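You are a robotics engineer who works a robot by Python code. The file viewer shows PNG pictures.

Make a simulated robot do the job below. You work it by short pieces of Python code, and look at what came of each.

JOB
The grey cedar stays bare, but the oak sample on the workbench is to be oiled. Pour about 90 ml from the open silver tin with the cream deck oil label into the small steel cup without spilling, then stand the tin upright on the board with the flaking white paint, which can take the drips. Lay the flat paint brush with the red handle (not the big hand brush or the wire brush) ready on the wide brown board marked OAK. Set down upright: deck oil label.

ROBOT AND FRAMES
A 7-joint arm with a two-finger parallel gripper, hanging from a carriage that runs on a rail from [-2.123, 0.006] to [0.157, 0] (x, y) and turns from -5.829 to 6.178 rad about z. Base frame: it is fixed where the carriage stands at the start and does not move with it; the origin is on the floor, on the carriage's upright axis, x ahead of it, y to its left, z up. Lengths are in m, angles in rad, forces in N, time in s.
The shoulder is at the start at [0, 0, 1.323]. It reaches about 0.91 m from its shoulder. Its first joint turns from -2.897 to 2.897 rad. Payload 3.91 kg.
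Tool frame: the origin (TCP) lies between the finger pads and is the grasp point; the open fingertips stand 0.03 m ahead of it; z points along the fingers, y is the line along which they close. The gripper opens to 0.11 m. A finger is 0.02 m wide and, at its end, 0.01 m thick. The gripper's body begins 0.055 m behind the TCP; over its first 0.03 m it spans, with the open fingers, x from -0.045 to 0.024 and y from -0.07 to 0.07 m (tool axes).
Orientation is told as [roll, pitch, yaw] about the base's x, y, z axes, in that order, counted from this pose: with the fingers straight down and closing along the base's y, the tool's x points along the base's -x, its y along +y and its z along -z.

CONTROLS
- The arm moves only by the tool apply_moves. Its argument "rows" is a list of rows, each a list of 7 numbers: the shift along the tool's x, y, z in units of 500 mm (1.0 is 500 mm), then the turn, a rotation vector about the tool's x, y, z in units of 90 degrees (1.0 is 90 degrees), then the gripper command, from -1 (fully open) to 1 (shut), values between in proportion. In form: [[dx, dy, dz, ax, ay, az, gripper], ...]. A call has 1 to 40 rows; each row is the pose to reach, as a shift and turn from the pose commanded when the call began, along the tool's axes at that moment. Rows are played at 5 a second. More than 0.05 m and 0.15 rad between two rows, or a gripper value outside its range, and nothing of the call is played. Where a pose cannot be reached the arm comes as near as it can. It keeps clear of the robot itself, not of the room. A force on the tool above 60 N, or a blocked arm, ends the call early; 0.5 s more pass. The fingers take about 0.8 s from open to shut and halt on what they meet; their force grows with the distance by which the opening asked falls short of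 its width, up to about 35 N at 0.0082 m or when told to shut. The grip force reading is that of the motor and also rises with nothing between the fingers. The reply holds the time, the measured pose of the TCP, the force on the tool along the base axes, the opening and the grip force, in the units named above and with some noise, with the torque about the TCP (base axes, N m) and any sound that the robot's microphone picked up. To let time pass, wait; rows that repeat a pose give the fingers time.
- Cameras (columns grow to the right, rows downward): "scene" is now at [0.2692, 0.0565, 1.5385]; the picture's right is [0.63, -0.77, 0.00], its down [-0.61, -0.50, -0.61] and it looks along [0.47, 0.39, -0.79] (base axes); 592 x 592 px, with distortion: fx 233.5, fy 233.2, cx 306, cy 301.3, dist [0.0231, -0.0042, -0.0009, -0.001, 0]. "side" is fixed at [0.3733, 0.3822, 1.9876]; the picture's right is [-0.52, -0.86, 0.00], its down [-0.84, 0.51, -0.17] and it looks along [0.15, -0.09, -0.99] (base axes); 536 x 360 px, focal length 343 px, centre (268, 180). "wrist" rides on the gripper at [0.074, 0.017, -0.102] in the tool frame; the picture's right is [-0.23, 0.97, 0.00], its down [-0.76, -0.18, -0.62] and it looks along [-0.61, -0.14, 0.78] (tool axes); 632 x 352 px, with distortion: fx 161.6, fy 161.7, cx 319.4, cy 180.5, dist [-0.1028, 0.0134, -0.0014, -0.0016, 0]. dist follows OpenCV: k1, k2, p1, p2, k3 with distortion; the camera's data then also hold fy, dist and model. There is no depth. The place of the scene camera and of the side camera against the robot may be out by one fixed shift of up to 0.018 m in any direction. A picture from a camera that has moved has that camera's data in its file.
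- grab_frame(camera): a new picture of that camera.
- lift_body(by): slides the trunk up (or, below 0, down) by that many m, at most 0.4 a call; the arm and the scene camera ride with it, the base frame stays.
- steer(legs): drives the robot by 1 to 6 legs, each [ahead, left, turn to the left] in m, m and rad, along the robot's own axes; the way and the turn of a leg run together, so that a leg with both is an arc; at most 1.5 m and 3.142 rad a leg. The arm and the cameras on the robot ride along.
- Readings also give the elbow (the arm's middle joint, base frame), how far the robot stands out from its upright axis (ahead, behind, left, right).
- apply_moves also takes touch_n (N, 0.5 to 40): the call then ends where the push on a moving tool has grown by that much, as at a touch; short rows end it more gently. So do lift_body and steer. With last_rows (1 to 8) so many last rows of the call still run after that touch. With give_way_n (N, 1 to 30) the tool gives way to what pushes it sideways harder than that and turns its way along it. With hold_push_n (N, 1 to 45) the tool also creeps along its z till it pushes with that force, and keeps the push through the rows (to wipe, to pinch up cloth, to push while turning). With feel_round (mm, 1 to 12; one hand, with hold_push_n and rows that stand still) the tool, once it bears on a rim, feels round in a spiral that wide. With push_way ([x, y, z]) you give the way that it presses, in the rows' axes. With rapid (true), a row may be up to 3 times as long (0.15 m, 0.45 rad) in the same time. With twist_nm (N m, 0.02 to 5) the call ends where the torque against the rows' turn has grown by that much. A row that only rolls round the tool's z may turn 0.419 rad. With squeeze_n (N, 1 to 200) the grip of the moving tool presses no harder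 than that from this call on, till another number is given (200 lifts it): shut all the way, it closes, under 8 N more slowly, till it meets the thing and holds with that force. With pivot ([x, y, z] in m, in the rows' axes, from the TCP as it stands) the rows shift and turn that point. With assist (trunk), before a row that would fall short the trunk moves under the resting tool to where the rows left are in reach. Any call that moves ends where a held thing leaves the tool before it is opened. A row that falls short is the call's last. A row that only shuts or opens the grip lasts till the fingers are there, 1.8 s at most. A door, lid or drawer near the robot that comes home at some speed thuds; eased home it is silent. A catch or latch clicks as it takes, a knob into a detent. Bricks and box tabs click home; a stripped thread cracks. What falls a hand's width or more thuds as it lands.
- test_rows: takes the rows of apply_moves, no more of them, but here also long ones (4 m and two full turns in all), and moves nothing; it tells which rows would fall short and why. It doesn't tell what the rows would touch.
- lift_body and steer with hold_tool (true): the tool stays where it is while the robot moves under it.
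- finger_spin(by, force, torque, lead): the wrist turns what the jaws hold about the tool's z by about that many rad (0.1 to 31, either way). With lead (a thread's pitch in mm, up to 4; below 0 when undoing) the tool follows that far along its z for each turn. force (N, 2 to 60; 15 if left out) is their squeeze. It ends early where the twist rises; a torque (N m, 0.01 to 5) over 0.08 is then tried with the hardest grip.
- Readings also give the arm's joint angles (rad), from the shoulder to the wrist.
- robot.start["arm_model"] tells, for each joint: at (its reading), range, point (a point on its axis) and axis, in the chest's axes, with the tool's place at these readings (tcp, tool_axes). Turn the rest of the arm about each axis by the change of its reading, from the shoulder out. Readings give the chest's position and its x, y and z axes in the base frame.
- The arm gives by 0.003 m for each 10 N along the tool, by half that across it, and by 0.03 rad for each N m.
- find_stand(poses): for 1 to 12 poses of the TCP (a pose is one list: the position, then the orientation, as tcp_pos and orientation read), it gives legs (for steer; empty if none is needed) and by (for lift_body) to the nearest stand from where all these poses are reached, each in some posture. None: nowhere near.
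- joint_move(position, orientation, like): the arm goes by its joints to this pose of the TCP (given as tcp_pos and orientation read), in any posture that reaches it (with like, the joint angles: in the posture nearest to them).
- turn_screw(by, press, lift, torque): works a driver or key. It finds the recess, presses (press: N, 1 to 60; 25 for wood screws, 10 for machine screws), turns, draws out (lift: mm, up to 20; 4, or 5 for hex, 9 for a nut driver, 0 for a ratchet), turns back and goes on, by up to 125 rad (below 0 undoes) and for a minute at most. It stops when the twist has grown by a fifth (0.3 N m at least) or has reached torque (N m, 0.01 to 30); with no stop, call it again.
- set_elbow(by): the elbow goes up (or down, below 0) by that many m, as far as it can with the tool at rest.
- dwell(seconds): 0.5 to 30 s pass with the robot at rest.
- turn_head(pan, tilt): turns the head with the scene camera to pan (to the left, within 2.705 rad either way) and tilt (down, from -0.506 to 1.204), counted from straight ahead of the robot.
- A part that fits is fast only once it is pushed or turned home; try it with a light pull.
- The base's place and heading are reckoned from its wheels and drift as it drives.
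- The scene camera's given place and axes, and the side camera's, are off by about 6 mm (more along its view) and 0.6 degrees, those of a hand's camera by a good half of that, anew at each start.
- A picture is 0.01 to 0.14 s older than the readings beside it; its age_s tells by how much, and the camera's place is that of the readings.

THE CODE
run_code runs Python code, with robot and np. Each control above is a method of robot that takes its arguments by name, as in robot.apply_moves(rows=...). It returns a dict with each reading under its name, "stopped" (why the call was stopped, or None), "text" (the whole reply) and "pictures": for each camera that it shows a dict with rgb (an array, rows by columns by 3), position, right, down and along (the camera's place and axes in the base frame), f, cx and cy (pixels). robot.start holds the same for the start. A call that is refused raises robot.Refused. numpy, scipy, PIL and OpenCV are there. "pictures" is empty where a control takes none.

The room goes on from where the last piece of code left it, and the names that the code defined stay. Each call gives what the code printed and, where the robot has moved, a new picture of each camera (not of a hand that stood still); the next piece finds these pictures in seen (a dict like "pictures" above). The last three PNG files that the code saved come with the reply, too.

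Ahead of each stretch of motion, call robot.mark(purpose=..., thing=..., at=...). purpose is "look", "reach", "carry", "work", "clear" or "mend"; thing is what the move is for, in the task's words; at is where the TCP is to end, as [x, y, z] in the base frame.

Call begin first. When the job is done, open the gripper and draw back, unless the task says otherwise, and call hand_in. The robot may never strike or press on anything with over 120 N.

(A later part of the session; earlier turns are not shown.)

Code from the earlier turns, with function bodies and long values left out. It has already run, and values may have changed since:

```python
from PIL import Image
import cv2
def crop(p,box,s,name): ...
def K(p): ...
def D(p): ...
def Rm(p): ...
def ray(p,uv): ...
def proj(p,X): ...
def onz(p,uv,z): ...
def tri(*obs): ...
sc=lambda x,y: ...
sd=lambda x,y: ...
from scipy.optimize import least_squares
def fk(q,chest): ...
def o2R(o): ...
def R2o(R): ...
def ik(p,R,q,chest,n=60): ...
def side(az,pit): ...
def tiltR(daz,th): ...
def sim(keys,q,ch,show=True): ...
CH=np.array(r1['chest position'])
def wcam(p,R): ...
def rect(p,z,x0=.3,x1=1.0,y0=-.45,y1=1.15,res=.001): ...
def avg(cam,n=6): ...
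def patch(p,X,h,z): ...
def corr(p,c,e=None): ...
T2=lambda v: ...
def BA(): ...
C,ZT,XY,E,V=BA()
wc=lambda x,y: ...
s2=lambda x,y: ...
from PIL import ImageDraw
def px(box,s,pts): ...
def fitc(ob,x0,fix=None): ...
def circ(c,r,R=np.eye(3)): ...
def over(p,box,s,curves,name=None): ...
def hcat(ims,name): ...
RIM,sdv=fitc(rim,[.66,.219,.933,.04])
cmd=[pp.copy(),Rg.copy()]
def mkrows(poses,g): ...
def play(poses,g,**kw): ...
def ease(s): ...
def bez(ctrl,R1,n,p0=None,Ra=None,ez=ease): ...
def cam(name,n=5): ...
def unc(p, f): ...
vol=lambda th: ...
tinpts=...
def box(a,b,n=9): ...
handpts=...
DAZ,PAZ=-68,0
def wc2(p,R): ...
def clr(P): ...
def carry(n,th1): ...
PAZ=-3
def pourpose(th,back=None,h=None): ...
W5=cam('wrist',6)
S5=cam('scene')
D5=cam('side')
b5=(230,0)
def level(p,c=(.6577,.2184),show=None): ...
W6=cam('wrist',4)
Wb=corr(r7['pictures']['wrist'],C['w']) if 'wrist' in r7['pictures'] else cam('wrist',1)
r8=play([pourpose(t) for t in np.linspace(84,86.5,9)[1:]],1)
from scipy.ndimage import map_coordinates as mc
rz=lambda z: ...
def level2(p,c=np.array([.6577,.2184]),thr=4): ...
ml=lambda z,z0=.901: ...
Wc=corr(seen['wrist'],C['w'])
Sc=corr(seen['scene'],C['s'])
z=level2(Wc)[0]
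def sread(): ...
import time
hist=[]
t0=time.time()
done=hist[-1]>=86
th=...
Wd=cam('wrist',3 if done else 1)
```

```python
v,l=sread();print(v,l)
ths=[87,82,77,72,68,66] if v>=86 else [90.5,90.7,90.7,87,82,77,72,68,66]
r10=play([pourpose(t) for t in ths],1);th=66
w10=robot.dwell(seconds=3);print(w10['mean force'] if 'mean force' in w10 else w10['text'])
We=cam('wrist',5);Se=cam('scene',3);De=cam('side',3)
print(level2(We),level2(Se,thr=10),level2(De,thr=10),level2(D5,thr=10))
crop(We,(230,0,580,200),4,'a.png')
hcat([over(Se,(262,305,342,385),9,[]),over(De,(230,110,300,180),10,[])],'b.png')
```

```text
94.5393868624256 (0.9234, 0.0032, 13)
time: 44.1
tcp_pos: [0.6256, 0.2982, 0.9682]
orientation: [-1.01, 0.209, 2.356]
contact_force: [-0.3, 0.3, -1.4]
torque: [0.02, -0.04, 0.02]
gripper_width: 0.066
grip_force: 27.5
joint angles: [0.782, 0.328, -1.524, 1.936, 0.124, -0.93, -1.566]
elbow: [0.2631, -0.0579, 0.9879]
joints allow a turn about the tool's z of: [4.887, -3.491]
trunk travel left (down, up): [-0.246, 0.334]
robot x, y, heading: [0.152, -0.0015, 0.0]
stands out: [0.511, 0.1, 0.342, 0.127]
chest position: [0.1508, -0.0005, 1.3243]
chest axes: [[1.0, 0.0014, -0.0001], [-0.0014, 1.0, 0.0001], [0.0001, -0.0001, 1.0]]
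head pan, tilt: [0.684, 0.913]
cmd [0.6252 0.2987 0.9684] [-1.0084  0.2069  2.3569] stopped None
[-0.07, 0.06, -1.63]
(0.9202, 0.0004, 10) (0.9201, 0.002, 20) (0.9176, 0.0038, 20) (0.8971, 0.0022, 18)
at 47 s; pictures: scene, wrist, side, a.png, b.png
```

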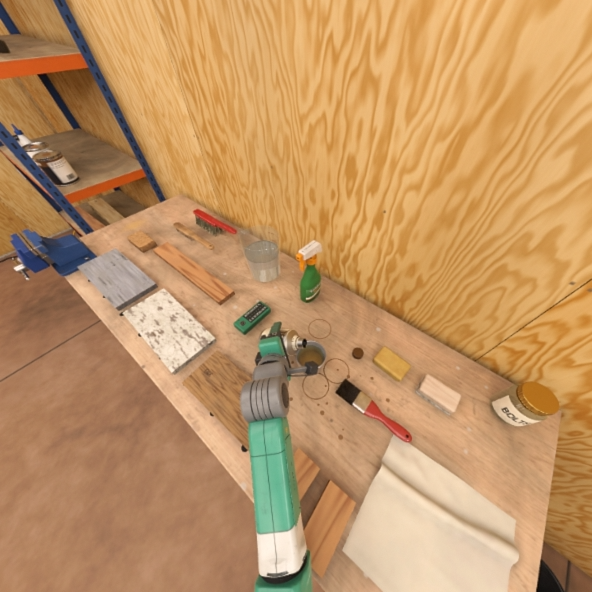

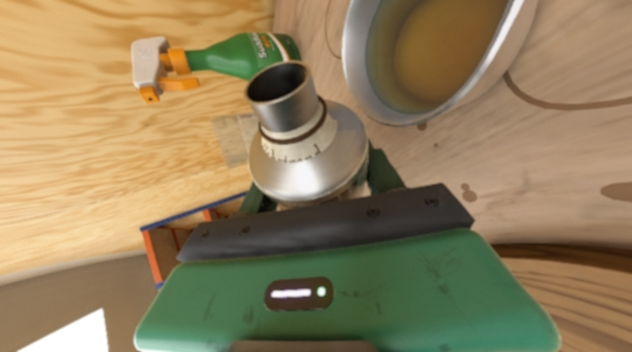

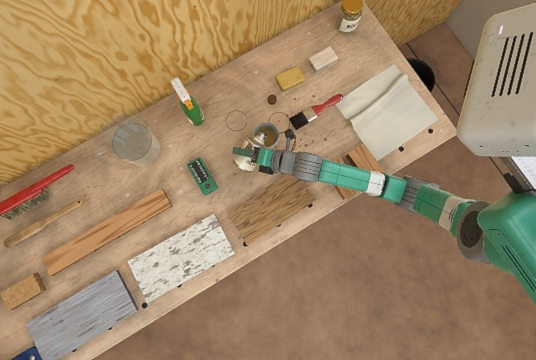

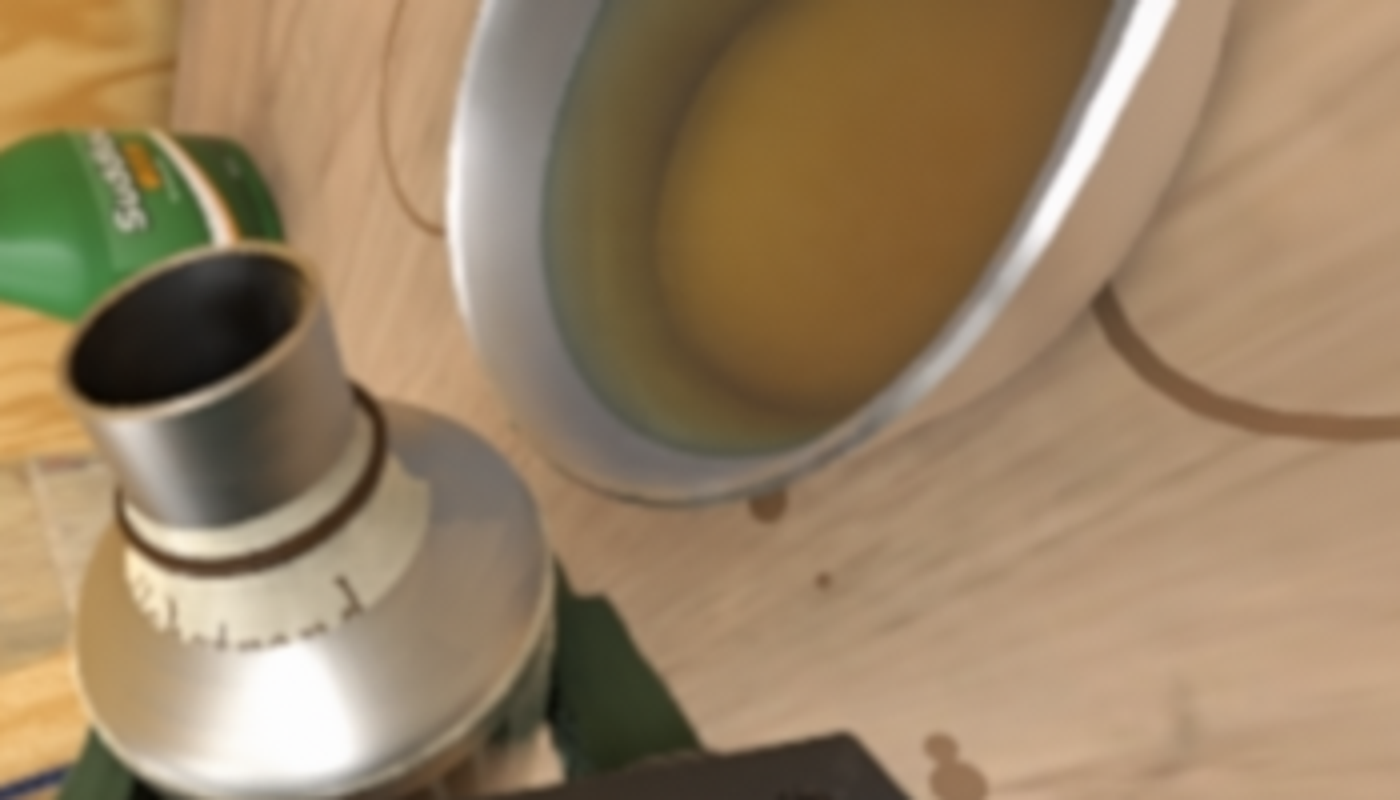

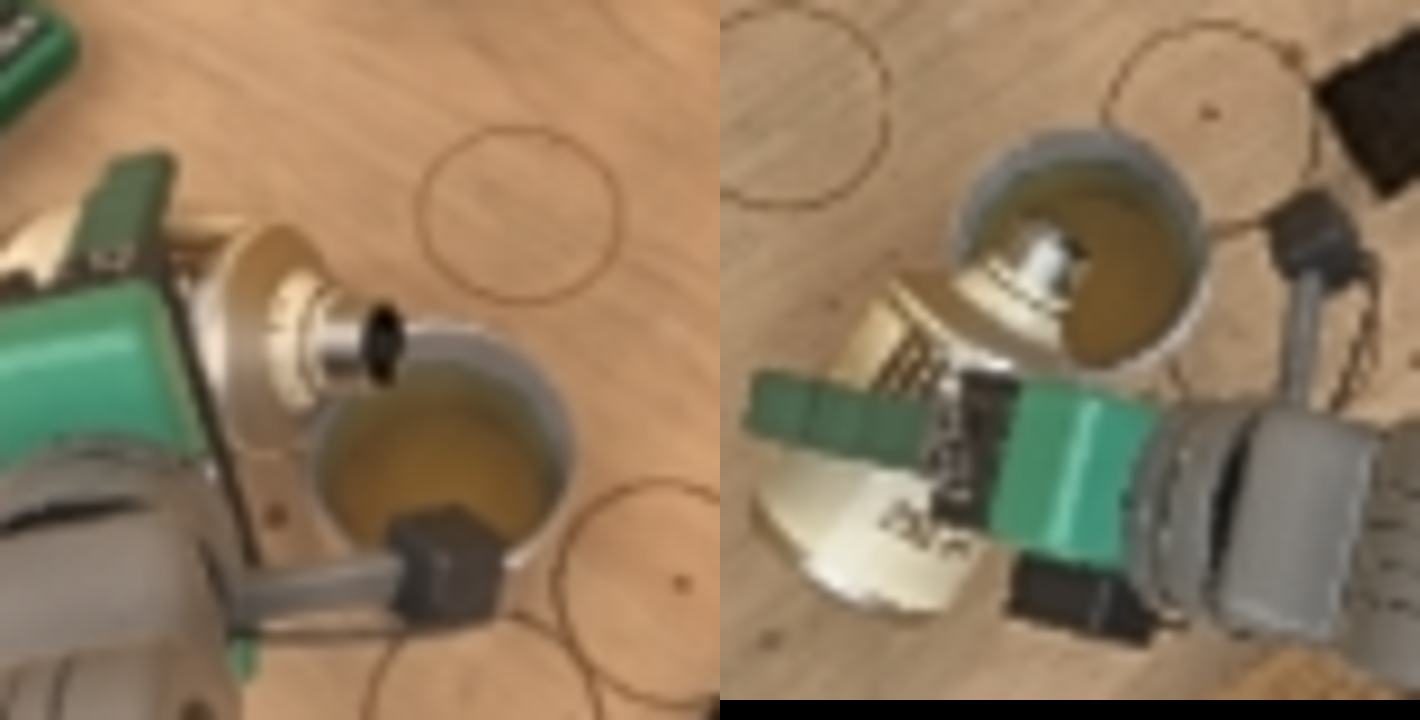

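```python
rimE=px(b5,4,[(486,8),(463,90),(452,190),(458,290),(490,385),(545,455),(610,492),(680,502),(750,486),(830,446),(920,378),(1020,255),(1090,140),(1158,10)])
liqE=px(b5,4,[(602,5),(570,75),(547,160),(542,240),(555,320),(590,392),(650,440),(720,457),(785,450)])
for rr in (.0412,):
    RE,s_=fitc([(We,rimE)],RIM,{3:rr});print(RE,s_)
    for fx in ({0:RE[0],1:RE[1]},{0:RE[0],1:RE[1],3:.0378}):
        L,s_=fitc([(We,liqE)],[.66,.219,.92,.037],fx);print(L,s_,'below rim',RE[2]-L[2])
        dz=(.9367-.9011)-(RE[2]-L[2]);print(dz,np.pi*dz/3*(L[3]**2+L[3]*.0347+.0347**2)*1e6)
print(vol(77),vol(90))
crop(V['D'],(120,205,245,310),8,'a.png');crop(V['S2'],(115,280,295,460),6,'b.png');crop(V['W1'],(225,95,485,190),6,'c.png')
```

```text
[0.6575 0.2189 0.9361 0.0412] 0.0003069667531731431
[0.6575 0.2189 0.9191 0.0372] 0.0002711463310452944 below rim 0.01707274434700523
0.018527255652994734 75.35448742331027
[0.6575 0.2189 0.9184 0.0378] 0.0003627045314617763 below rim 0.017705624802399234
0.01789437519760073 73.91745855687711
189.606 84.656
at 47 s; pictures: a.png, b.png, c.png
```

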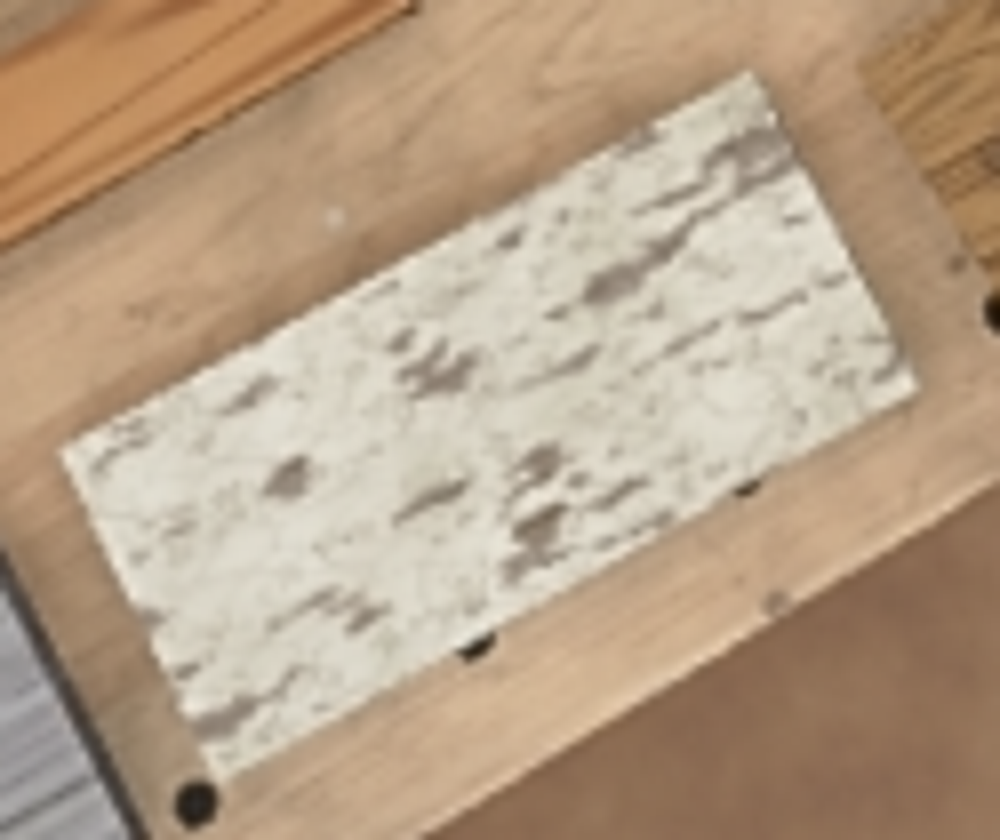

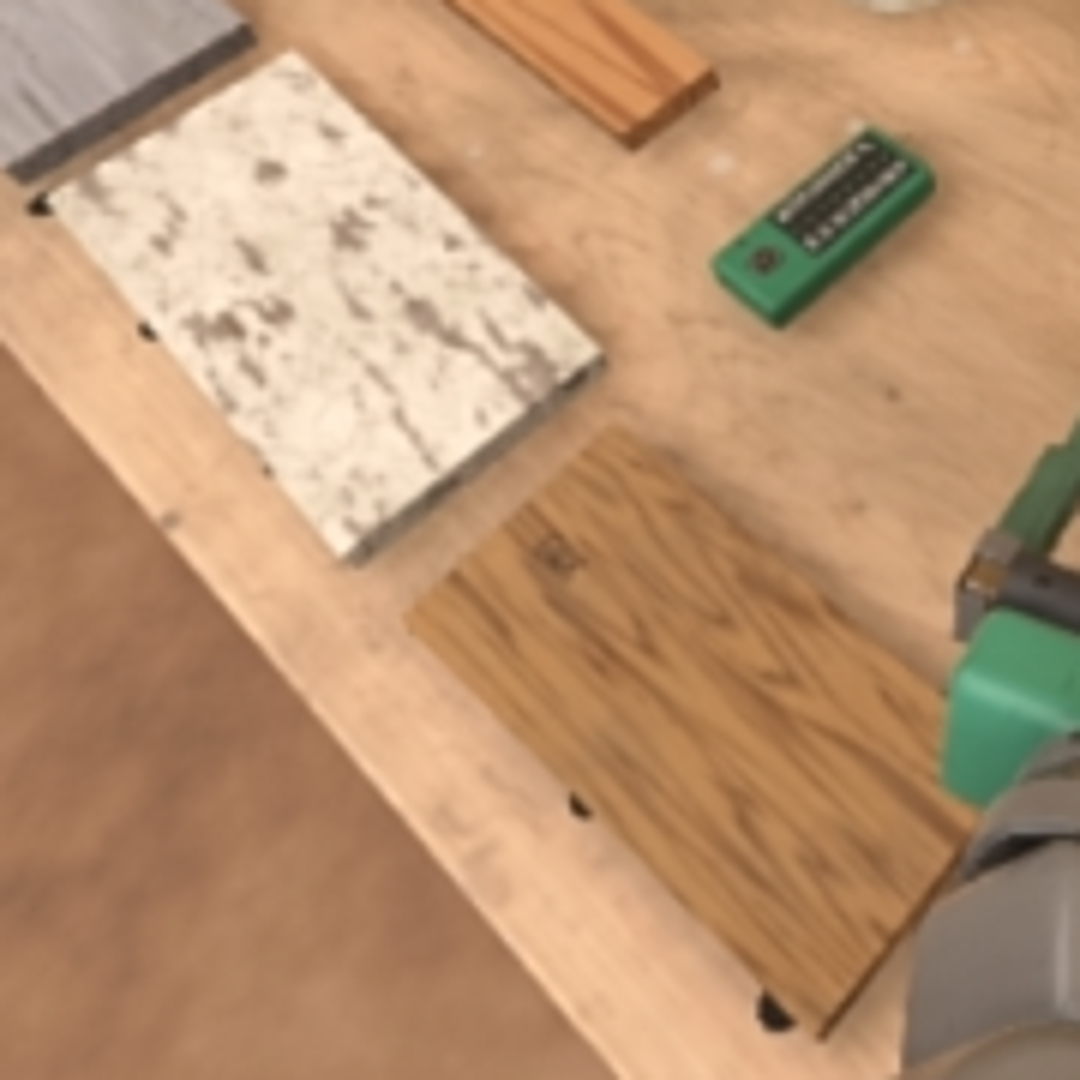

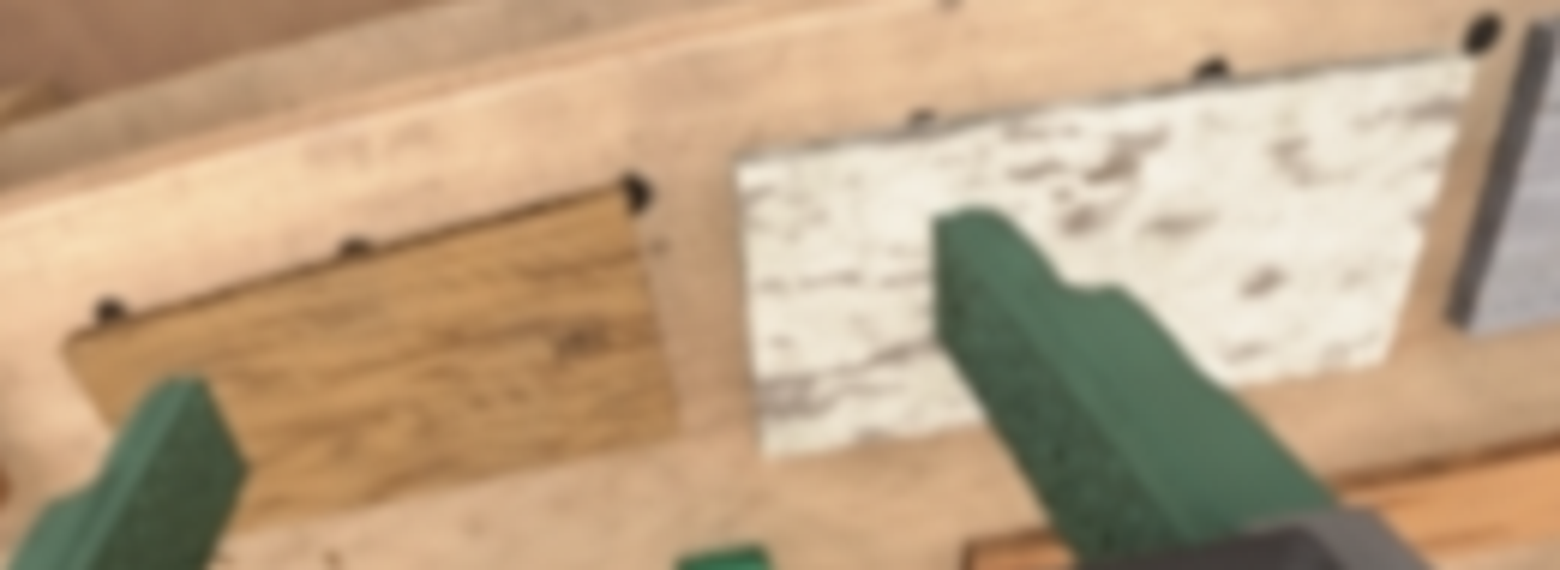

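```python
from scipy.ndimage import gaussian_filter1d as gf
def edges(p,c,z,r_,kind,w=5,step=4,keep=None):
    lab=cv2.cvtColor(p['rgb'].astype(np.float32)/255,cv2.COLOR_RGB2LAB);H,W_=lab.shape[:2]
    im=(lab[...,1]+lab[...,2]) if kind=='rim' else np.log(p['rgb'][...,2].astype(float)+5)
    out=[]
    for a in np.radians(np.arange(0,360,step)):
        P3=lambda a,rr:[c[0]+rr*np.cos(a),c[1]+rr*np.sin(a),z]
        u0,u1,u2=proj(p,[P3(a,r_),P3(a+.01,r_),P3(a,r_+.001)]);t=u1-u0;n=np.array([t[1],-t[0]])/np.linalg.norm(t);n*=np.sign(n@(u2-u0))
        if kind!='rim' and np.linalg.norm(onz(p,u0,.937)[:2]-c)>.0365: continue
        s=np.arange(-w,w+.01,.1);uv=u0+s[:,None]*n
        if uv.min()<0 or uv[:,0].max()>W_-1 or uv[:,1].max()>H-1: continue
        y=mc(im,[uv[:,1],uv[:,0]],order=3);g=gf(y,5,order=1);i=np.argmax(g)
        if 5<i<len(s)-6 and g[i]>(.45 if kind=='rim' else .004): out.append(uv[i])
    return np.array(out)
c0=np.array([.6577,.2184]);ED={};ims=[]
for n,p,z in (('W5',W5,.901),('W6',W6,.901),('We',We,.9197)):
    er,el=edges(p,c0,.9365,.0425,'rim',w=7),edges(p,c0,z,rz(z),'liq');ED[n]=(p,er,el)
    im=over(p,(320,0,560,140),5,[]);d=ImageDraw.Draw(im)
    for pts,col in ((er,(255,0,0)),(el,(0,0,255))):
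        for u,v in (pts+.5-[320,0])*5:d.ellipse([u-2,v-2,u+2,v+2],fill=col)
    im.save(n+'.png');print(n,len(er),len(el))
EF={}
for n,p,z in (('S5',S5,.901),('S2',V['S2'],.901),('S0',V['S0'],.901),('Se',Se,.92),('D0',V['D'],.901),('De',De,.92)):
    el=edges(p,np.array([.6588,.2194]),z,rz(z),'liq',w=1.6,step=6);v=c0-p['position'][:2];v/=np.linalg.norm(v)
    zz=[]
    for uv in el:
        zs=np.arange(.88,.936,.0001);o,d_=ray(p,uv);Pz=o+d_*((zs-o[2])/d_[2])[:,None];u=Pz[:,:2]-[.6588,.2194];e=np.abs(np.linalg.norm(u,axis=1)-rz(zs));i=e.argmin();ang=np.degrees(np.arctan2(u[i,1],u[i,0]))
        if -30<ang<35 and e[i]<.0002: zz.append(zs[i])
    print(n,np.round(np.median(zz),4),np.round(zz,4))
def f(x):
    res=[]
    for k,(n,(p,er,el)) in enumerate(ED.items()):
        q=dict(p);q['position']=p['position']+x[8+3*k:11+3*k];zl,rl=(x[4],x[5]) if n!='We' else (x[6],x[7])
        res+=[(np.linalg.norm(onz(q,uv,x[2])[:2]-x[:2])-x[3])/.0003 for uv in er]+[(np.linalg.norm(onz(q,uv,zl)[:2]-x[:2])-rl)/.0003 for uv in el]
    return np.r_[res,x[8:]/.001]
s=least_squares(f,np.r_[c0,.9365,.0425,.901,.0347,.92,.0373,np.zeros(9)],loss='soft_l1',x_scale=.001);x=s.x;print(x,s.cost)
print('ml',np.pi*(x[6]-x[4])/3*(x[5]**2+x[5]*x[7]+x[7]**2)*1e6)
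```

```text
W5 44 60
W6 26 31
We 32 34
S5 0.899 [0.901  0.8988 0.8978 0.8984 0.899  0.901  0.8987 0.8982 0.8997 0.9004
 0.9004]
S2 0.8995 [0.901  0.8999 0.8994 0.8995 0.899  0.9005 0.8979 0.8989 0.8997 0.8991
 0.8998]
S0 0.8989 [0.8986 0.8986 0.8982 0.8996 0.8991 0.8982 0.8987 0.8993 0.8989 0.899
 0.8995]
Se 0.918 [0.9189 0.9184 0.917  0.918  0.918  0.9205 0.9156 0.916  0.9175 0.9188
 0.9194]
D0 0.8994 [0.9002 0.9002 0.8993 0.8983 0.9    0.8989 0.8996 0.8981 0.898  0.8995]
De 0.9178 [0.92   0.9192 0.9175 0.9165 0.9172 0.919  0.9146 0.9179 0.9186 0.9164
 0.9178]
[ 0.6247  0.2015  0.9834  0.018   0.9674  0.0148  0.9762  0.0156  0.0026
 -0.0095 -0.0185 -0.0019  0.0036  0.0076 -0.0001  0.      0.    ] 56.759559874777054
ml 6.476259920881485
at 47 s; pictures: W5.png, W6.png, We.png
```

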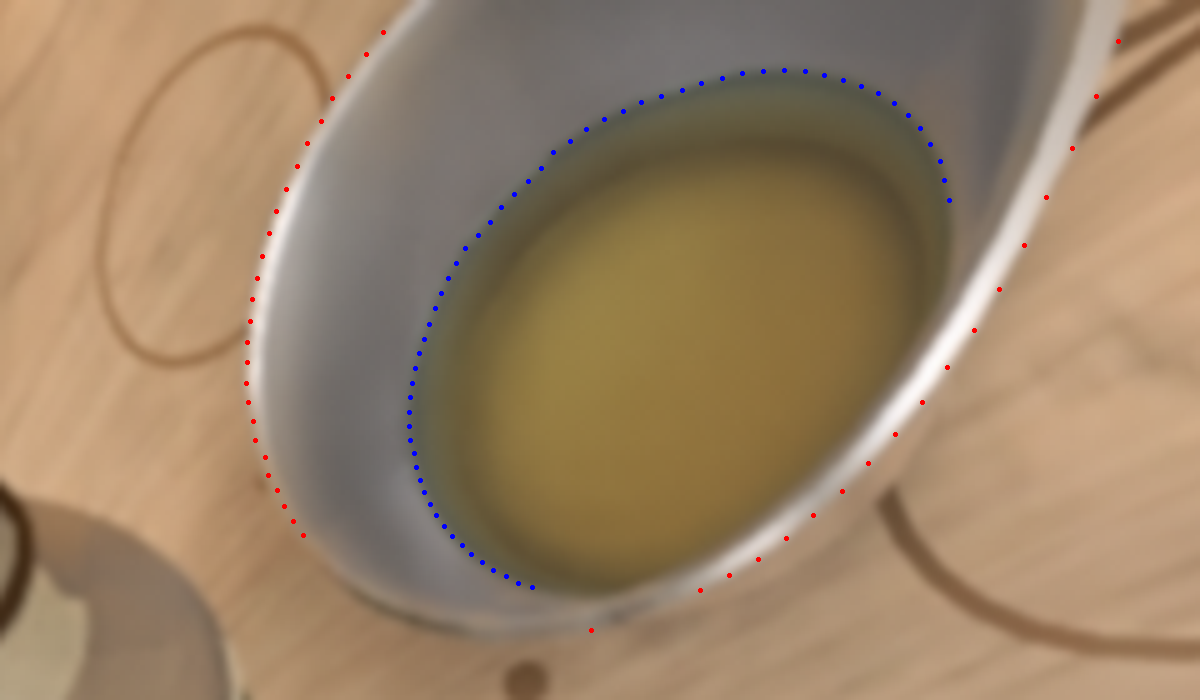

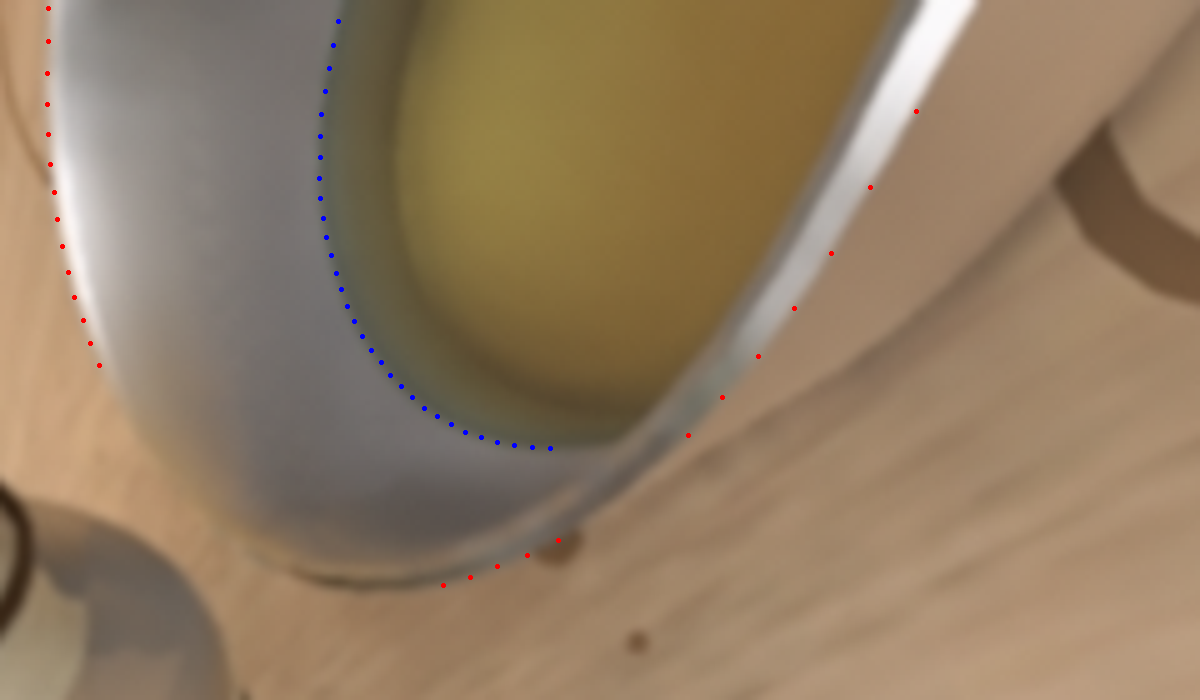

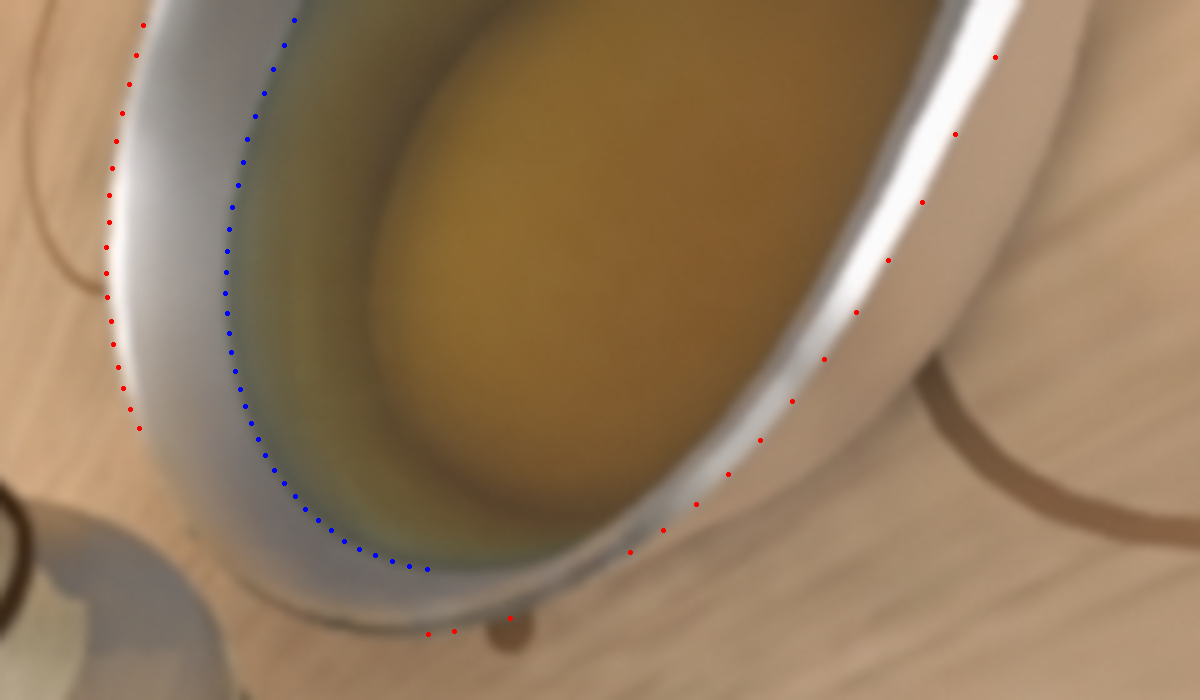

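```python
for n,p,z in (('Wb',Wb,.9065),('Wc',Wc,.9128),('Wd',Wd,.9185)):
    ED[n]=(p,edges(p,c0,.9365,.0425,'rim',w=8),edges(p,c0,z,rz(z),'liq',w=6))
def rays(p,uvs): return np.array([ray(p,uv)[1] for uv in uvs])
for n,(p,er,el) in ED.items():
    o=p['position'];dr,dl=rays(p,er),rays(p,el)
    hit=lambda d_,z:(o+d_*((z-o[2])/d_[:,2])[:,None])[:,:2]
    a=least_squares(lambda x:(np.linalg.norm(hit(dr,x[2])-x[:2],axis=1)-.0423)/.0003,[*c0,.9365],loss='soft_l1',x_scale=.001).x
    b=least_squares(lambda x:(np.linalg.norm(hit(dl,x[0])-a[:2],axis=1)/x[1]-1)*.036/.0002,[.91,.036],loss='cauchy',x_scale=.001).x
    c_=least_squares(lambda x:(np.linalg.norm(hit(dl,x[0])-a[:2],axis=1)-rz(x[0]))/.0002,[b[0]],loss='soft_l1',x_scale=.001).x
    print(n,a,'free',b,'depth %.4f'%(a[2]-b[0]),'tapered depth %.4f'%(a[2]-c_[0]))
tt=[25.6,26.3,28.9,32.3,34.0,37.4,38.8,42.7,43.2,44];aa=[76,76,84,84,86.5,86.5,90,90,80,66]
TH=np.arange(60,100.1,1);VV=[vol(t) for t in TH]
def flow(V0,k,tt,aa):
    v=V0;out=[]
    for t in np.arange(tt[0],tt[-1],.02):
        h=max(0,v-np.interp(np.interp(t,tt,aa),TH,VV))/6.2;v-=k*h*h*.02;out.append((t,V0-v))
    return np.array(out)
for V0 in (175,185,195):
  for k in (.25,.35,.5):
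    o=flow(V0,k,tt,aa);print(V0,k,np.interp([29.2,34.4,39.6,44],o[:,0],o[:,1]).round(1),'topup',[round(flow(V0-o[-1,1],k,[0,.6,.8,.8+h_,1+h_,1.2+h_],[80,a_-1.5,a_,a_,a_-4,82])[-1,1],1) for a_,h_ in ((91.5,2),(92,1.6),(92.5,1.2))])
```

```text
W5 [0.6578 0.2183 0.9372] free [0.9    0.0345] depth 0.0372 tapered depth 0.0372
W6 [0.6577 0.2181 0.9368] free [0.8994 0.035 ] depth 0.0374 tapered depth 0.0369
We [0.6572 0.2185 0.9367] free [0.9197 0.0373] depth 0.0169 tapered depth 0.0172
Wb [0.658  0.2191 0.9388] free [0.9056 0.0358] depth 0.0332 tapered depth 0.0327
Wc [0.6564 0.2199 0.9372] free [0.9117 0.0369] depth 0.0255 tapered depth 0.0249
Wd [0.6578 0.2198 0.9375] free [0.9878 0.0652] depth -0.0503 tapered depth 0.0202
175 0.25 [ 8.6 34.2 59.4 71.4] topup [np.float64(9.7), np.float64(10.3), np.float64(10.3)]
175 0.35 [11.1 38.3 64.  75.3] topup [np.float64(9.7), np.float64(10.5), np.float64(10.8)]
175 0.5 [14.3 42.3 68.3 78.7] topup [np.float64(9.7), np.float64(10.8), np.float64(11.4)]
185 0.25 [13.7 43.4 69.3 81.3] topup [np.float64(9.7), np.float64(10.3), np.float64(10.3)]
185 0.35 [17.3 47.9 74.  85.3] topup [np.float64(9.7), np.float64(10.5), np.float64(10.8)]
185 0.5 [21.5 52.1 78.3 88.7] topup [np.float64(9.7), np.float64(10.8), np.float64(11.4)]
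195 0.25 [19.8 52.9 79.2 91.3] topup [np.float64(9.8), np.float64(10.3), np.float64(10.3)]
195 0.35 [24.5 57.7 83.9 95.3] topup [np.float64(9.7), np.float64(10.5), np.float64(10.8)]
195 0.5 [29.7 62.  88.3 98.7] topup [np.float64(9.7), np.float64(10.8), np.float64(11.4)]
at 47 s; pictures: none, as the robot has not moved
```

```python
ths=[69,74,79,84,88,90.3,91.5]+[91.5]*6+[87.5,82,77,72,68,66]
print(flow(183-83.3,.35,[.2*i for i in range(len(ths))],ths)[-1])
robot.mark(purpose='work',thing='pour deck oil from the tin into the small steel cup',at=pourpose(91.5)[0].tolist())
r11=play([pourpose(t) for t in ths],1)
w11=robot.dwell(seconds=1.5);print(w11['mean force'])
Wf=cam('wrist',4)
def depth(p,z):
    er,el=edges(p,c0,.9365,.0425,'rim',w=8),edges(p,c0,z,rz(z),'liq',w=5)
    o=p['position'];dr,dl=rays(p,er),rays(p,el)
    hit=lambda d_,z:(o+d_*((z-o[2])/d_[:,2])[:,None])[:,:2]
    a=least_squares(lambda x:(np.linalg.norm(hit(dr,x[2])-x[:2],axis=1)-.0423)/.0003,[*c0,.9365],loss='soft_l1',x_scale=.001).x
    c_=least_squares(lambda x:(np.linalg.norm(hit(dl,x[0])-a[:2],axis=1)-rz(x[0]))/.0002,[z],loss='soft_l1',x_scale=.001).x
    return a,a[2]-c_[0],len(el),ml(.9+.0372-(a[2]-c_[0]),.9)
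print(depth(We,.9197),depth(Wf,.9215))
crop(Wf,(230,0,580,200),4,'a.png')
bD=(120,205);bS=(115,280);bW=(225,95)
for n,a,b,c_ in (('w near right',(918,387),(343,560),(738,166)),('w far right',(750,70),(602,354),(765,458)),('w far left',(60,453),(290,52),(1385,360)),('w near left',(218,780),(45,197),(1472,60)),('spot',(288,478),(270,170),(1262,281))):
    print(n,tri((V['D'],px(bD,8,[a])[0]),(V['S2'],px(bS,6,[b])[0]),(V['W1'],px(bW,6,[c_])[0])))
for n,a,b,c_ in (('oak mark',(255,635),(558,556),(582,341)),('oak far left',(70,530),(615,422),(680,437)),('oak near right',(950,395),(820,1036),(65,355))):
    print(n,tri((V['D'],px((220,160),10,[a])[0]),(V['S2'],px(bS,6,[b])[0]),(V['W1'],px(bW,6,[c_])[0])))
```

```text
[3.58   7.1635]
time: 51.6
tcp_pos: [0.6258, 0.2982, 0.9677]
orientation: [-1.009, 0.211, 2.358]
contact_force: [0.0, -0.4, -1.2]
torque: [0.01, -0.03, -0.03]
gripper_width: 0.066
grip_force: 27.2
joint angles: [0.782, 0.339, -1.532, 1.932, 0.127, -0.927, -1.559]
elbow: [0.2634, -0.0577, 0.9897]
joints allow a turn about the tool's z of: [4.887, -3.491]
trunk travel left (down, up): [-0.246, 0.334]
robot x, y, heading: [0.152, -0.0015, 0.0]
stands out: [0.511, 0.1, 0.342, 0.13]
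chest position: [0.1508, -0.0006, 1.3243]
chest axes: [[1.0, 0.0014, -0.0001], [-0.0014, 1.0, 0.0], [0.0001, 0.0, 1.0]]
head pan, tilt: [0.684, 0.913]
cmd [0.6252 0.2987 0.9684] [-1.0084  0.2069  2.3569] stopped None
[-0.05, 0.09, -1.51]
(array([0.6572, 0.2185, 0.9367]), np.float64(0.01718537856490132), 34, np.float64(81.64399726141404)) (array([0.6581, 0.2193, 0.9366]), np.float64(0.015926155880856774), 33, np.float64(87.23313540762922))
w near right (array([0.3935, 0.4942, 0.8907]), [np.float64(0.00046784413387139235), np.float64(0.0001606789523057155), np.float64(0.0004293248508558524)])
w far right (array([0.5343, 0.4888, 0.8932]), [np.float64(0.0003939409751637627), np.float64(0.001195790913808038), np.float64(0.0011662386712674585)])
w far left (array([0.5432, 0.79  , 0.8951]), [np.float64(0.0007405697076084121), np.float64(0.00036121493232472177), np.float64(0.0010749862040992895)])
w near left (array([0.4046, 0.7941, 0.8947]), [np.float64(0.00038667384036736806), np.float64(0.0010015737512402763), np.float64(0.0009124463708089984)])
spot (array([0.4896, 0.7195, 0.8938]), [np.float64(0.0006235497948963069), np.float64(0.0011004254334486502), np.float64(0.0009763735717261383)])
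oak mark (array([0.4556, 0.4179, 0.8929]), [np.float64(0.0004307653628755957), np.float64(0.0005053935581977962), np.float64(0.0007589918367421493)])
oak far left (array([0.5142, 0.4517, 0.8939]), [np.float64(0.0006939941912434048), np.float64(0.0004576163000273956), np.float64(0.0003719455391456508)])
oak near right (array([0.4064, 0.1881, 0.8927]), [np.float64(0.0005497708251190758), np.float64(0.0015155846256566618), np.float64(0.0009947121984256694)])
at 53 s; pictures: scene, wrist, side, a.png
```

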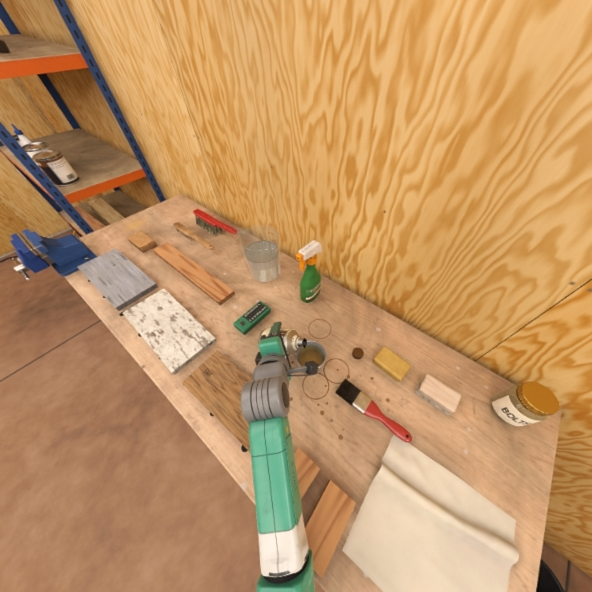

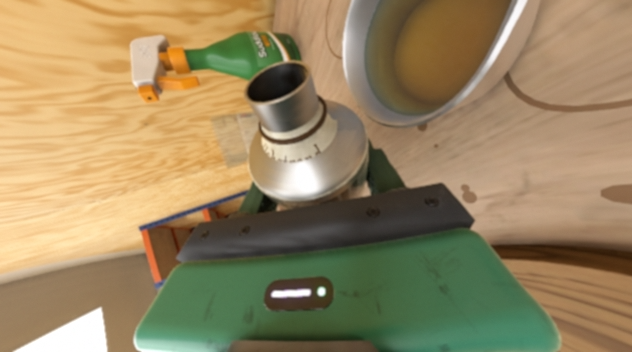

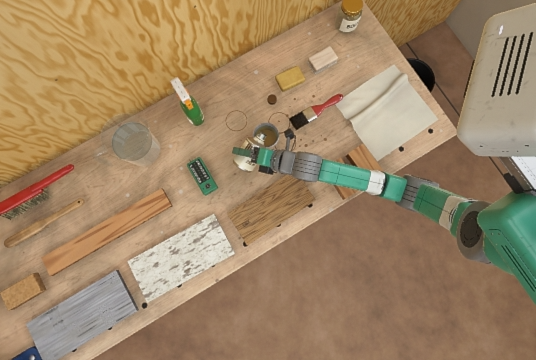

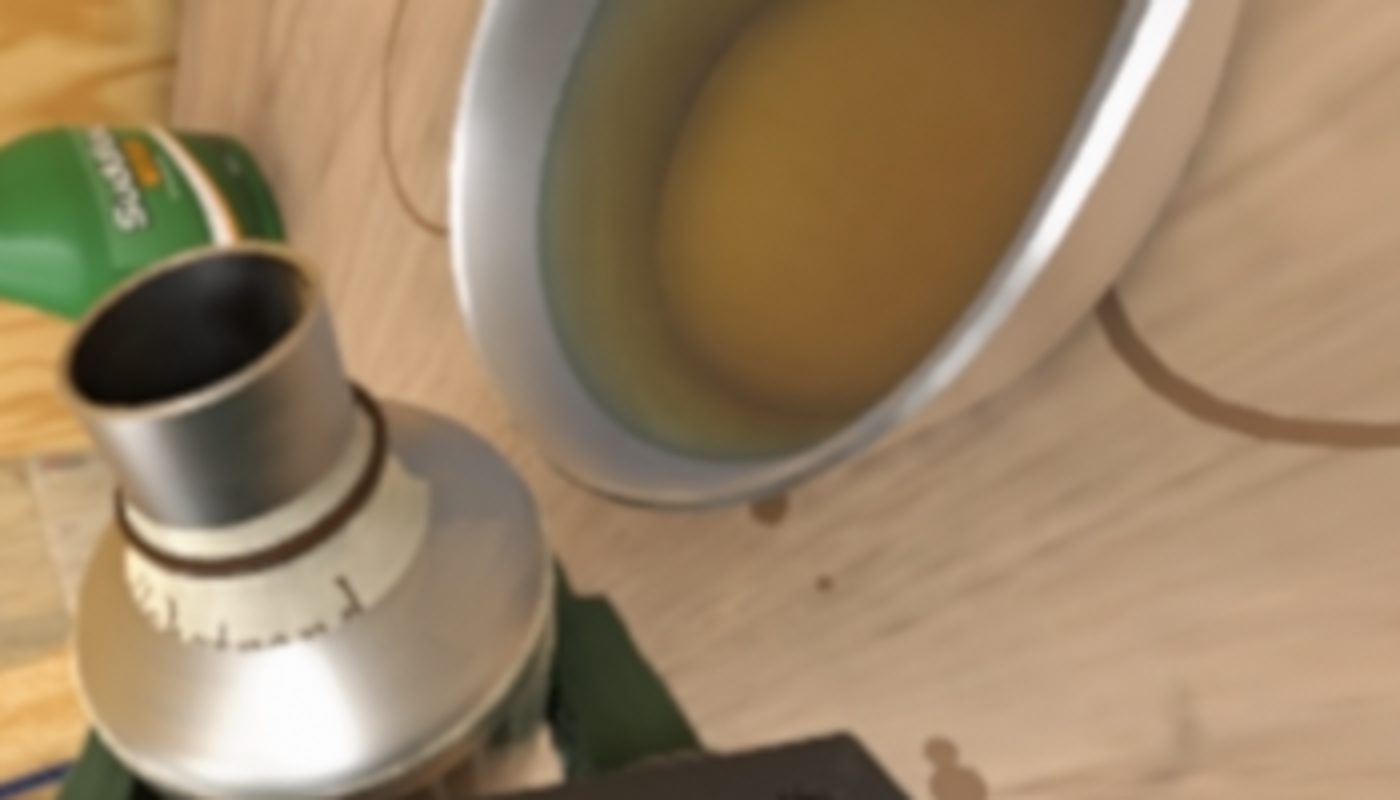

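```python
pw=np.array([.468,.63,.9278+.0165]);AZW=55
def carry2(n):
    p0=cmd[0];ctrl=np.array([p0,p0+[-.01,.04,.07],[.53,.50,1.06],pw+[0,0,.075],pw+[0,0,.010]]);out=[]
    for s in ease(np.linspace(0,1,n+1)[1:]):
        c=ctrl.copy()
        while len(c)>1:c=c[:-1]*(1-s)+c[1:]*s
        out.append((c[0],tiltR(DAZ,66*(1-min(1,s/.72))**1.7)[0]@side(PAZ+(AZW-PAZ)*ease(np.clip((s-.05)/.92,0,1)),25)))
    return out
ps=carry2(24)
ct=np.array([clr(p+tinpts@R.T) for p,R in ps]);A=np.array([clr(p+handpts@R.T) for p,R in ps]);print(ct.min(0),A.min(0),ct[:8,0],A[:8,0])
t=robot.test_rows(rows=mkrows(ps,1))['text'];print(t)
assert ct[:,0].min()>.008 and A.min()>.012 and 'every row' in t
robot.mark(purpose='carry',thing='silver tin with the cream deck oil label',at=pw.tolist())
r12=play(ps,1)
assert not r12['stopped']
Rw=cmd[1]
r13=play([(pw+[0,0,z],Rw) for z in np.arange(.008,-.0061,-.002)],1,touch_n=3)
Wg=cam('wrist',2)
crop(Wg,(130,20,530,270),3,'a.png')
```

```text
[0.0118 0.027  0.0672 0.0679 0.1248] [0.019  0.0339 0.0352 0.0943 0.1159] [0.0118 0.0176 0.0269 0.0394 0.0549 0.0736 0.0951 0.119 ] [0.019  0.0201 0.0225 0.0282 0.0381 0.0531 0.0733 0.0976]
every row is in reach
time: 58.2
tcp_pos: [0.4684, 0.6291, 0.9545]
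orientation: [0.006, 1.137, -2.181]
contact_force: [-0.5, -0.1, -1.5]
torque: [0.02, 0.05, -0.02]
gripper_width: 0.066
grip_force: 27.4
joint angles: [-0.382, 0.892, -1.532, 1.349, -0.182, -0.833, -1.834]
elbow: [0.3956, 0.1372, 1.1002]
joints allow a turn about the tool's z of: [6.283, -2.269]
trunk travel left (down, up): [-0.246, 0.334]
robot x, y, heading: [0.152, -0.0015, 0.0]
stands out: [0.37, 0.098, 0.68, 0.094]
chest position: [0.1509, -0.0008, 1.3243]
chest axes: [[1.0, 0.0014, 0.0], [-0.0014, 1.0, -0.0002], [0.0, 0.0002, 1.0]]
head pan, tilt: [0.684, 0.913]
cmd [0.468  0.63   0.9543] [ 0.      1.1345 -2.1817] stopped None
time: 60.0
tcp_pos: [0.4688, 0.6296, 0.9471]
orientation: [0.001, 1.135, -2.184]
contact_force: [0.1, 0.4, -0.5]
torque: [-0.03, 0.03, 0.03]
gripper_width: 0.066
grip_force: 27.4
joint angles: [-0.391, 0.883, -1.532, 1.326, -0.194, -0.817, -1.822]
elbow: [0.3949, 0.1387, 1.103]
joints allow a turn about the tool's z of: [6.283, -2.269]
trunk travel left (down, up): [-0.246, 0.334]
robot x, y, heading: [0.152, -0.0015, 0.0]
stands out: [0.371, 0.098, 0.68, 0.094]
chest position: [0.1509, -0.0006, 1.3242]
chest axes: [[1.0, 0.0014, 0.0], [-0.0014, 1.0, 0.0], [0.0, 0.0, 1.0]]
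head pan, tilt: [0.684, 0.913]
stopped in row 6: the force on the tool changed by as much as was asked; the commanded pose now lies on the row's line, as far along as the tool got
cmd [0.4688 0.6296 0.9471] [ 0.001  1.135 -2.184] stopped stopped in row 6: the force on the tool changed by as much as was asked; the commanded pose now lies on the row's line, as far along as the tool got
at 60 s; pictures: scene, wrist, side, a.png
```

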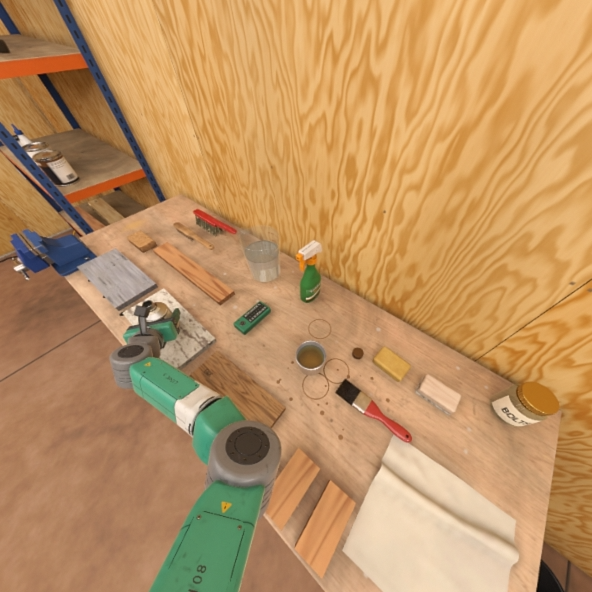

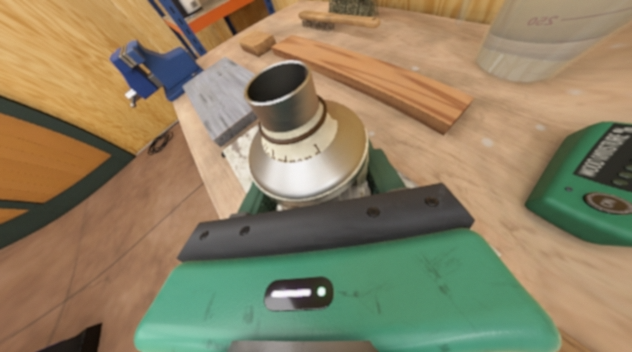

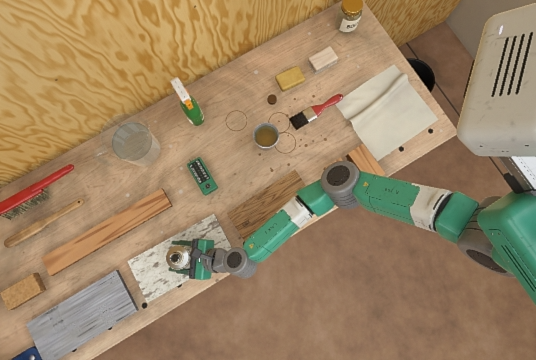

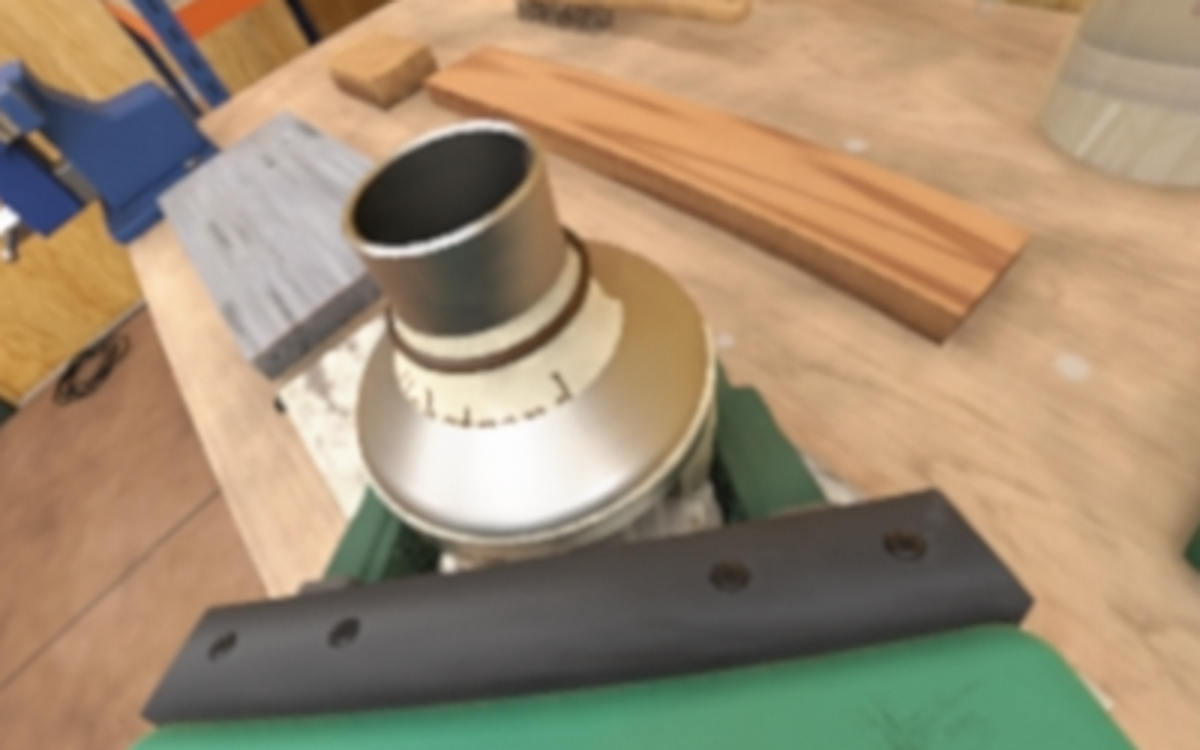

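```python
S7=cam('scene',3);D7=cam('side',3)
def rc(p,z,s=1): return Image.fromarray(rect(p,z,.60,.72,-.11,.14,.0002))
o=Image.new('RGB',(1250,1200));o.paste(rc(S7,.888),(0,0));o.paste(rc(D7,.888),(0,600));o.save('a.png')
hcat([over(V['S2'],(280,320,350,400),9,[]),over(S7,(280,320,350,400),9,[])],'b.png')
hcat([over(V['D'],(235,105,295,170),11,[]),over(D7,(235,105,295,170),11,[])],'c.png')
print(tri((V['S0'],sc(857,977)),(V['D'],sd(903,277)),(V['S2'],s2(764,938))),tri((V['S0'],sc(692,840)),(V['D'],sd(727,340)),(V['S2'],s2(553,724))))
for az in (90,-90):
    keys=[('back',cmd[0]-Rw[:,2]*.09,Rw),('mid',np.array([.5,.35,1.05]),side((55+az)/2,55)),('over',np.array([.655,.04,.97]),side(az,90)),('grasp',np.array([.655,.04,.91]),side(az,90)),('up',np.array([.55,.1,.98]),side(az,90)),('oak',np.array([.458,.345,.93]),side(az,90))]
    print(az);sim(keys,np.array(r13['joint angles']),CH)
```

```text
(array([ 0.658 , -0.0724,  0.894 ]), [np.float64(0.000861043213612796), np.float64(0.000715922282404281), np.float64(0.0005547048170166652)]) (array([0.6792, 0.0299, 0.886 ]), [np.float64(0.0005997074448899993), np.float64(0.0007746458508942459), np.float64(0.0006869772244996696)])
90
   back [-0.15  0.83 -1.66  1.74 -0.2  -1.04 -1.92] elb [0.4  0.08 1.08] m6 0.83 err 0.0000
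   mid [ 0.41  1.39 -1.77  2.12  0.99 -0.96 -2.56] elb [ 0.49 -0.11  1.25] m6 0.96 err 0.0000
   over [ 0.68  1.61 -2.01  1.67  1.57 -1.13 -3.  ] elb [ 0.45 -0.2   1.32] m6 0.70 err 0.2197
   grasp [ 0.61  1.58 -2.15  1.58  1.57 -0.99 -3.  ] elb [ 0.46 -0.18  1.3 ] m6 0.99 err 0.2212
   up [ 0.55  1.85 -2.2   2.03  1.57 -0.89 -3.  ] elb [ 0.46 -0.16  1.4 ] m6 0.89 err 0.2118
   oak [-0.13  1.71 -2.23  1.78  1.58 -0.9  -2.85] elb [0.5  0.08 1.35] m6 0.82 err 0.0818
-90
   back [-0.15  0.83 -1.66  1.74 -0.2  -1.04 -1.92] elb [0.4  0.08 1.08] m6 0.83 err 0.0000
   mid [-0.92  0.41 -0.13  1.92 -0.63 -2.01 -2.18] elb [0.25 0.14 1.01] m6 1.14 err 0.0404
   over [-0.79  0.7   1.04  1.67 -0.65 -1.98 -1.99] elb [0.35 0.15 1.06] m6 1.98 err 0.0077
   grasp [-0.82  0.64  1.09  1.58 -0.59 -1.86 -1.94] elb [0.33 0.14 1.05] m6 1.86 err 0.0000
   up [-1.31  0.73  1.41  2.03 -0.82 -2.01 -2.05] elb [0.25 0.22 1.06] m6 1.88 err 0.0002
   oak [-1.81  0.84  1.48  1.78 -0.86 -1.78 -1.43] elb [0.12 0.27 1.09] m6 1.78 err 0.0000
at 60 s; pictures: a.png, b.png, c.png
```

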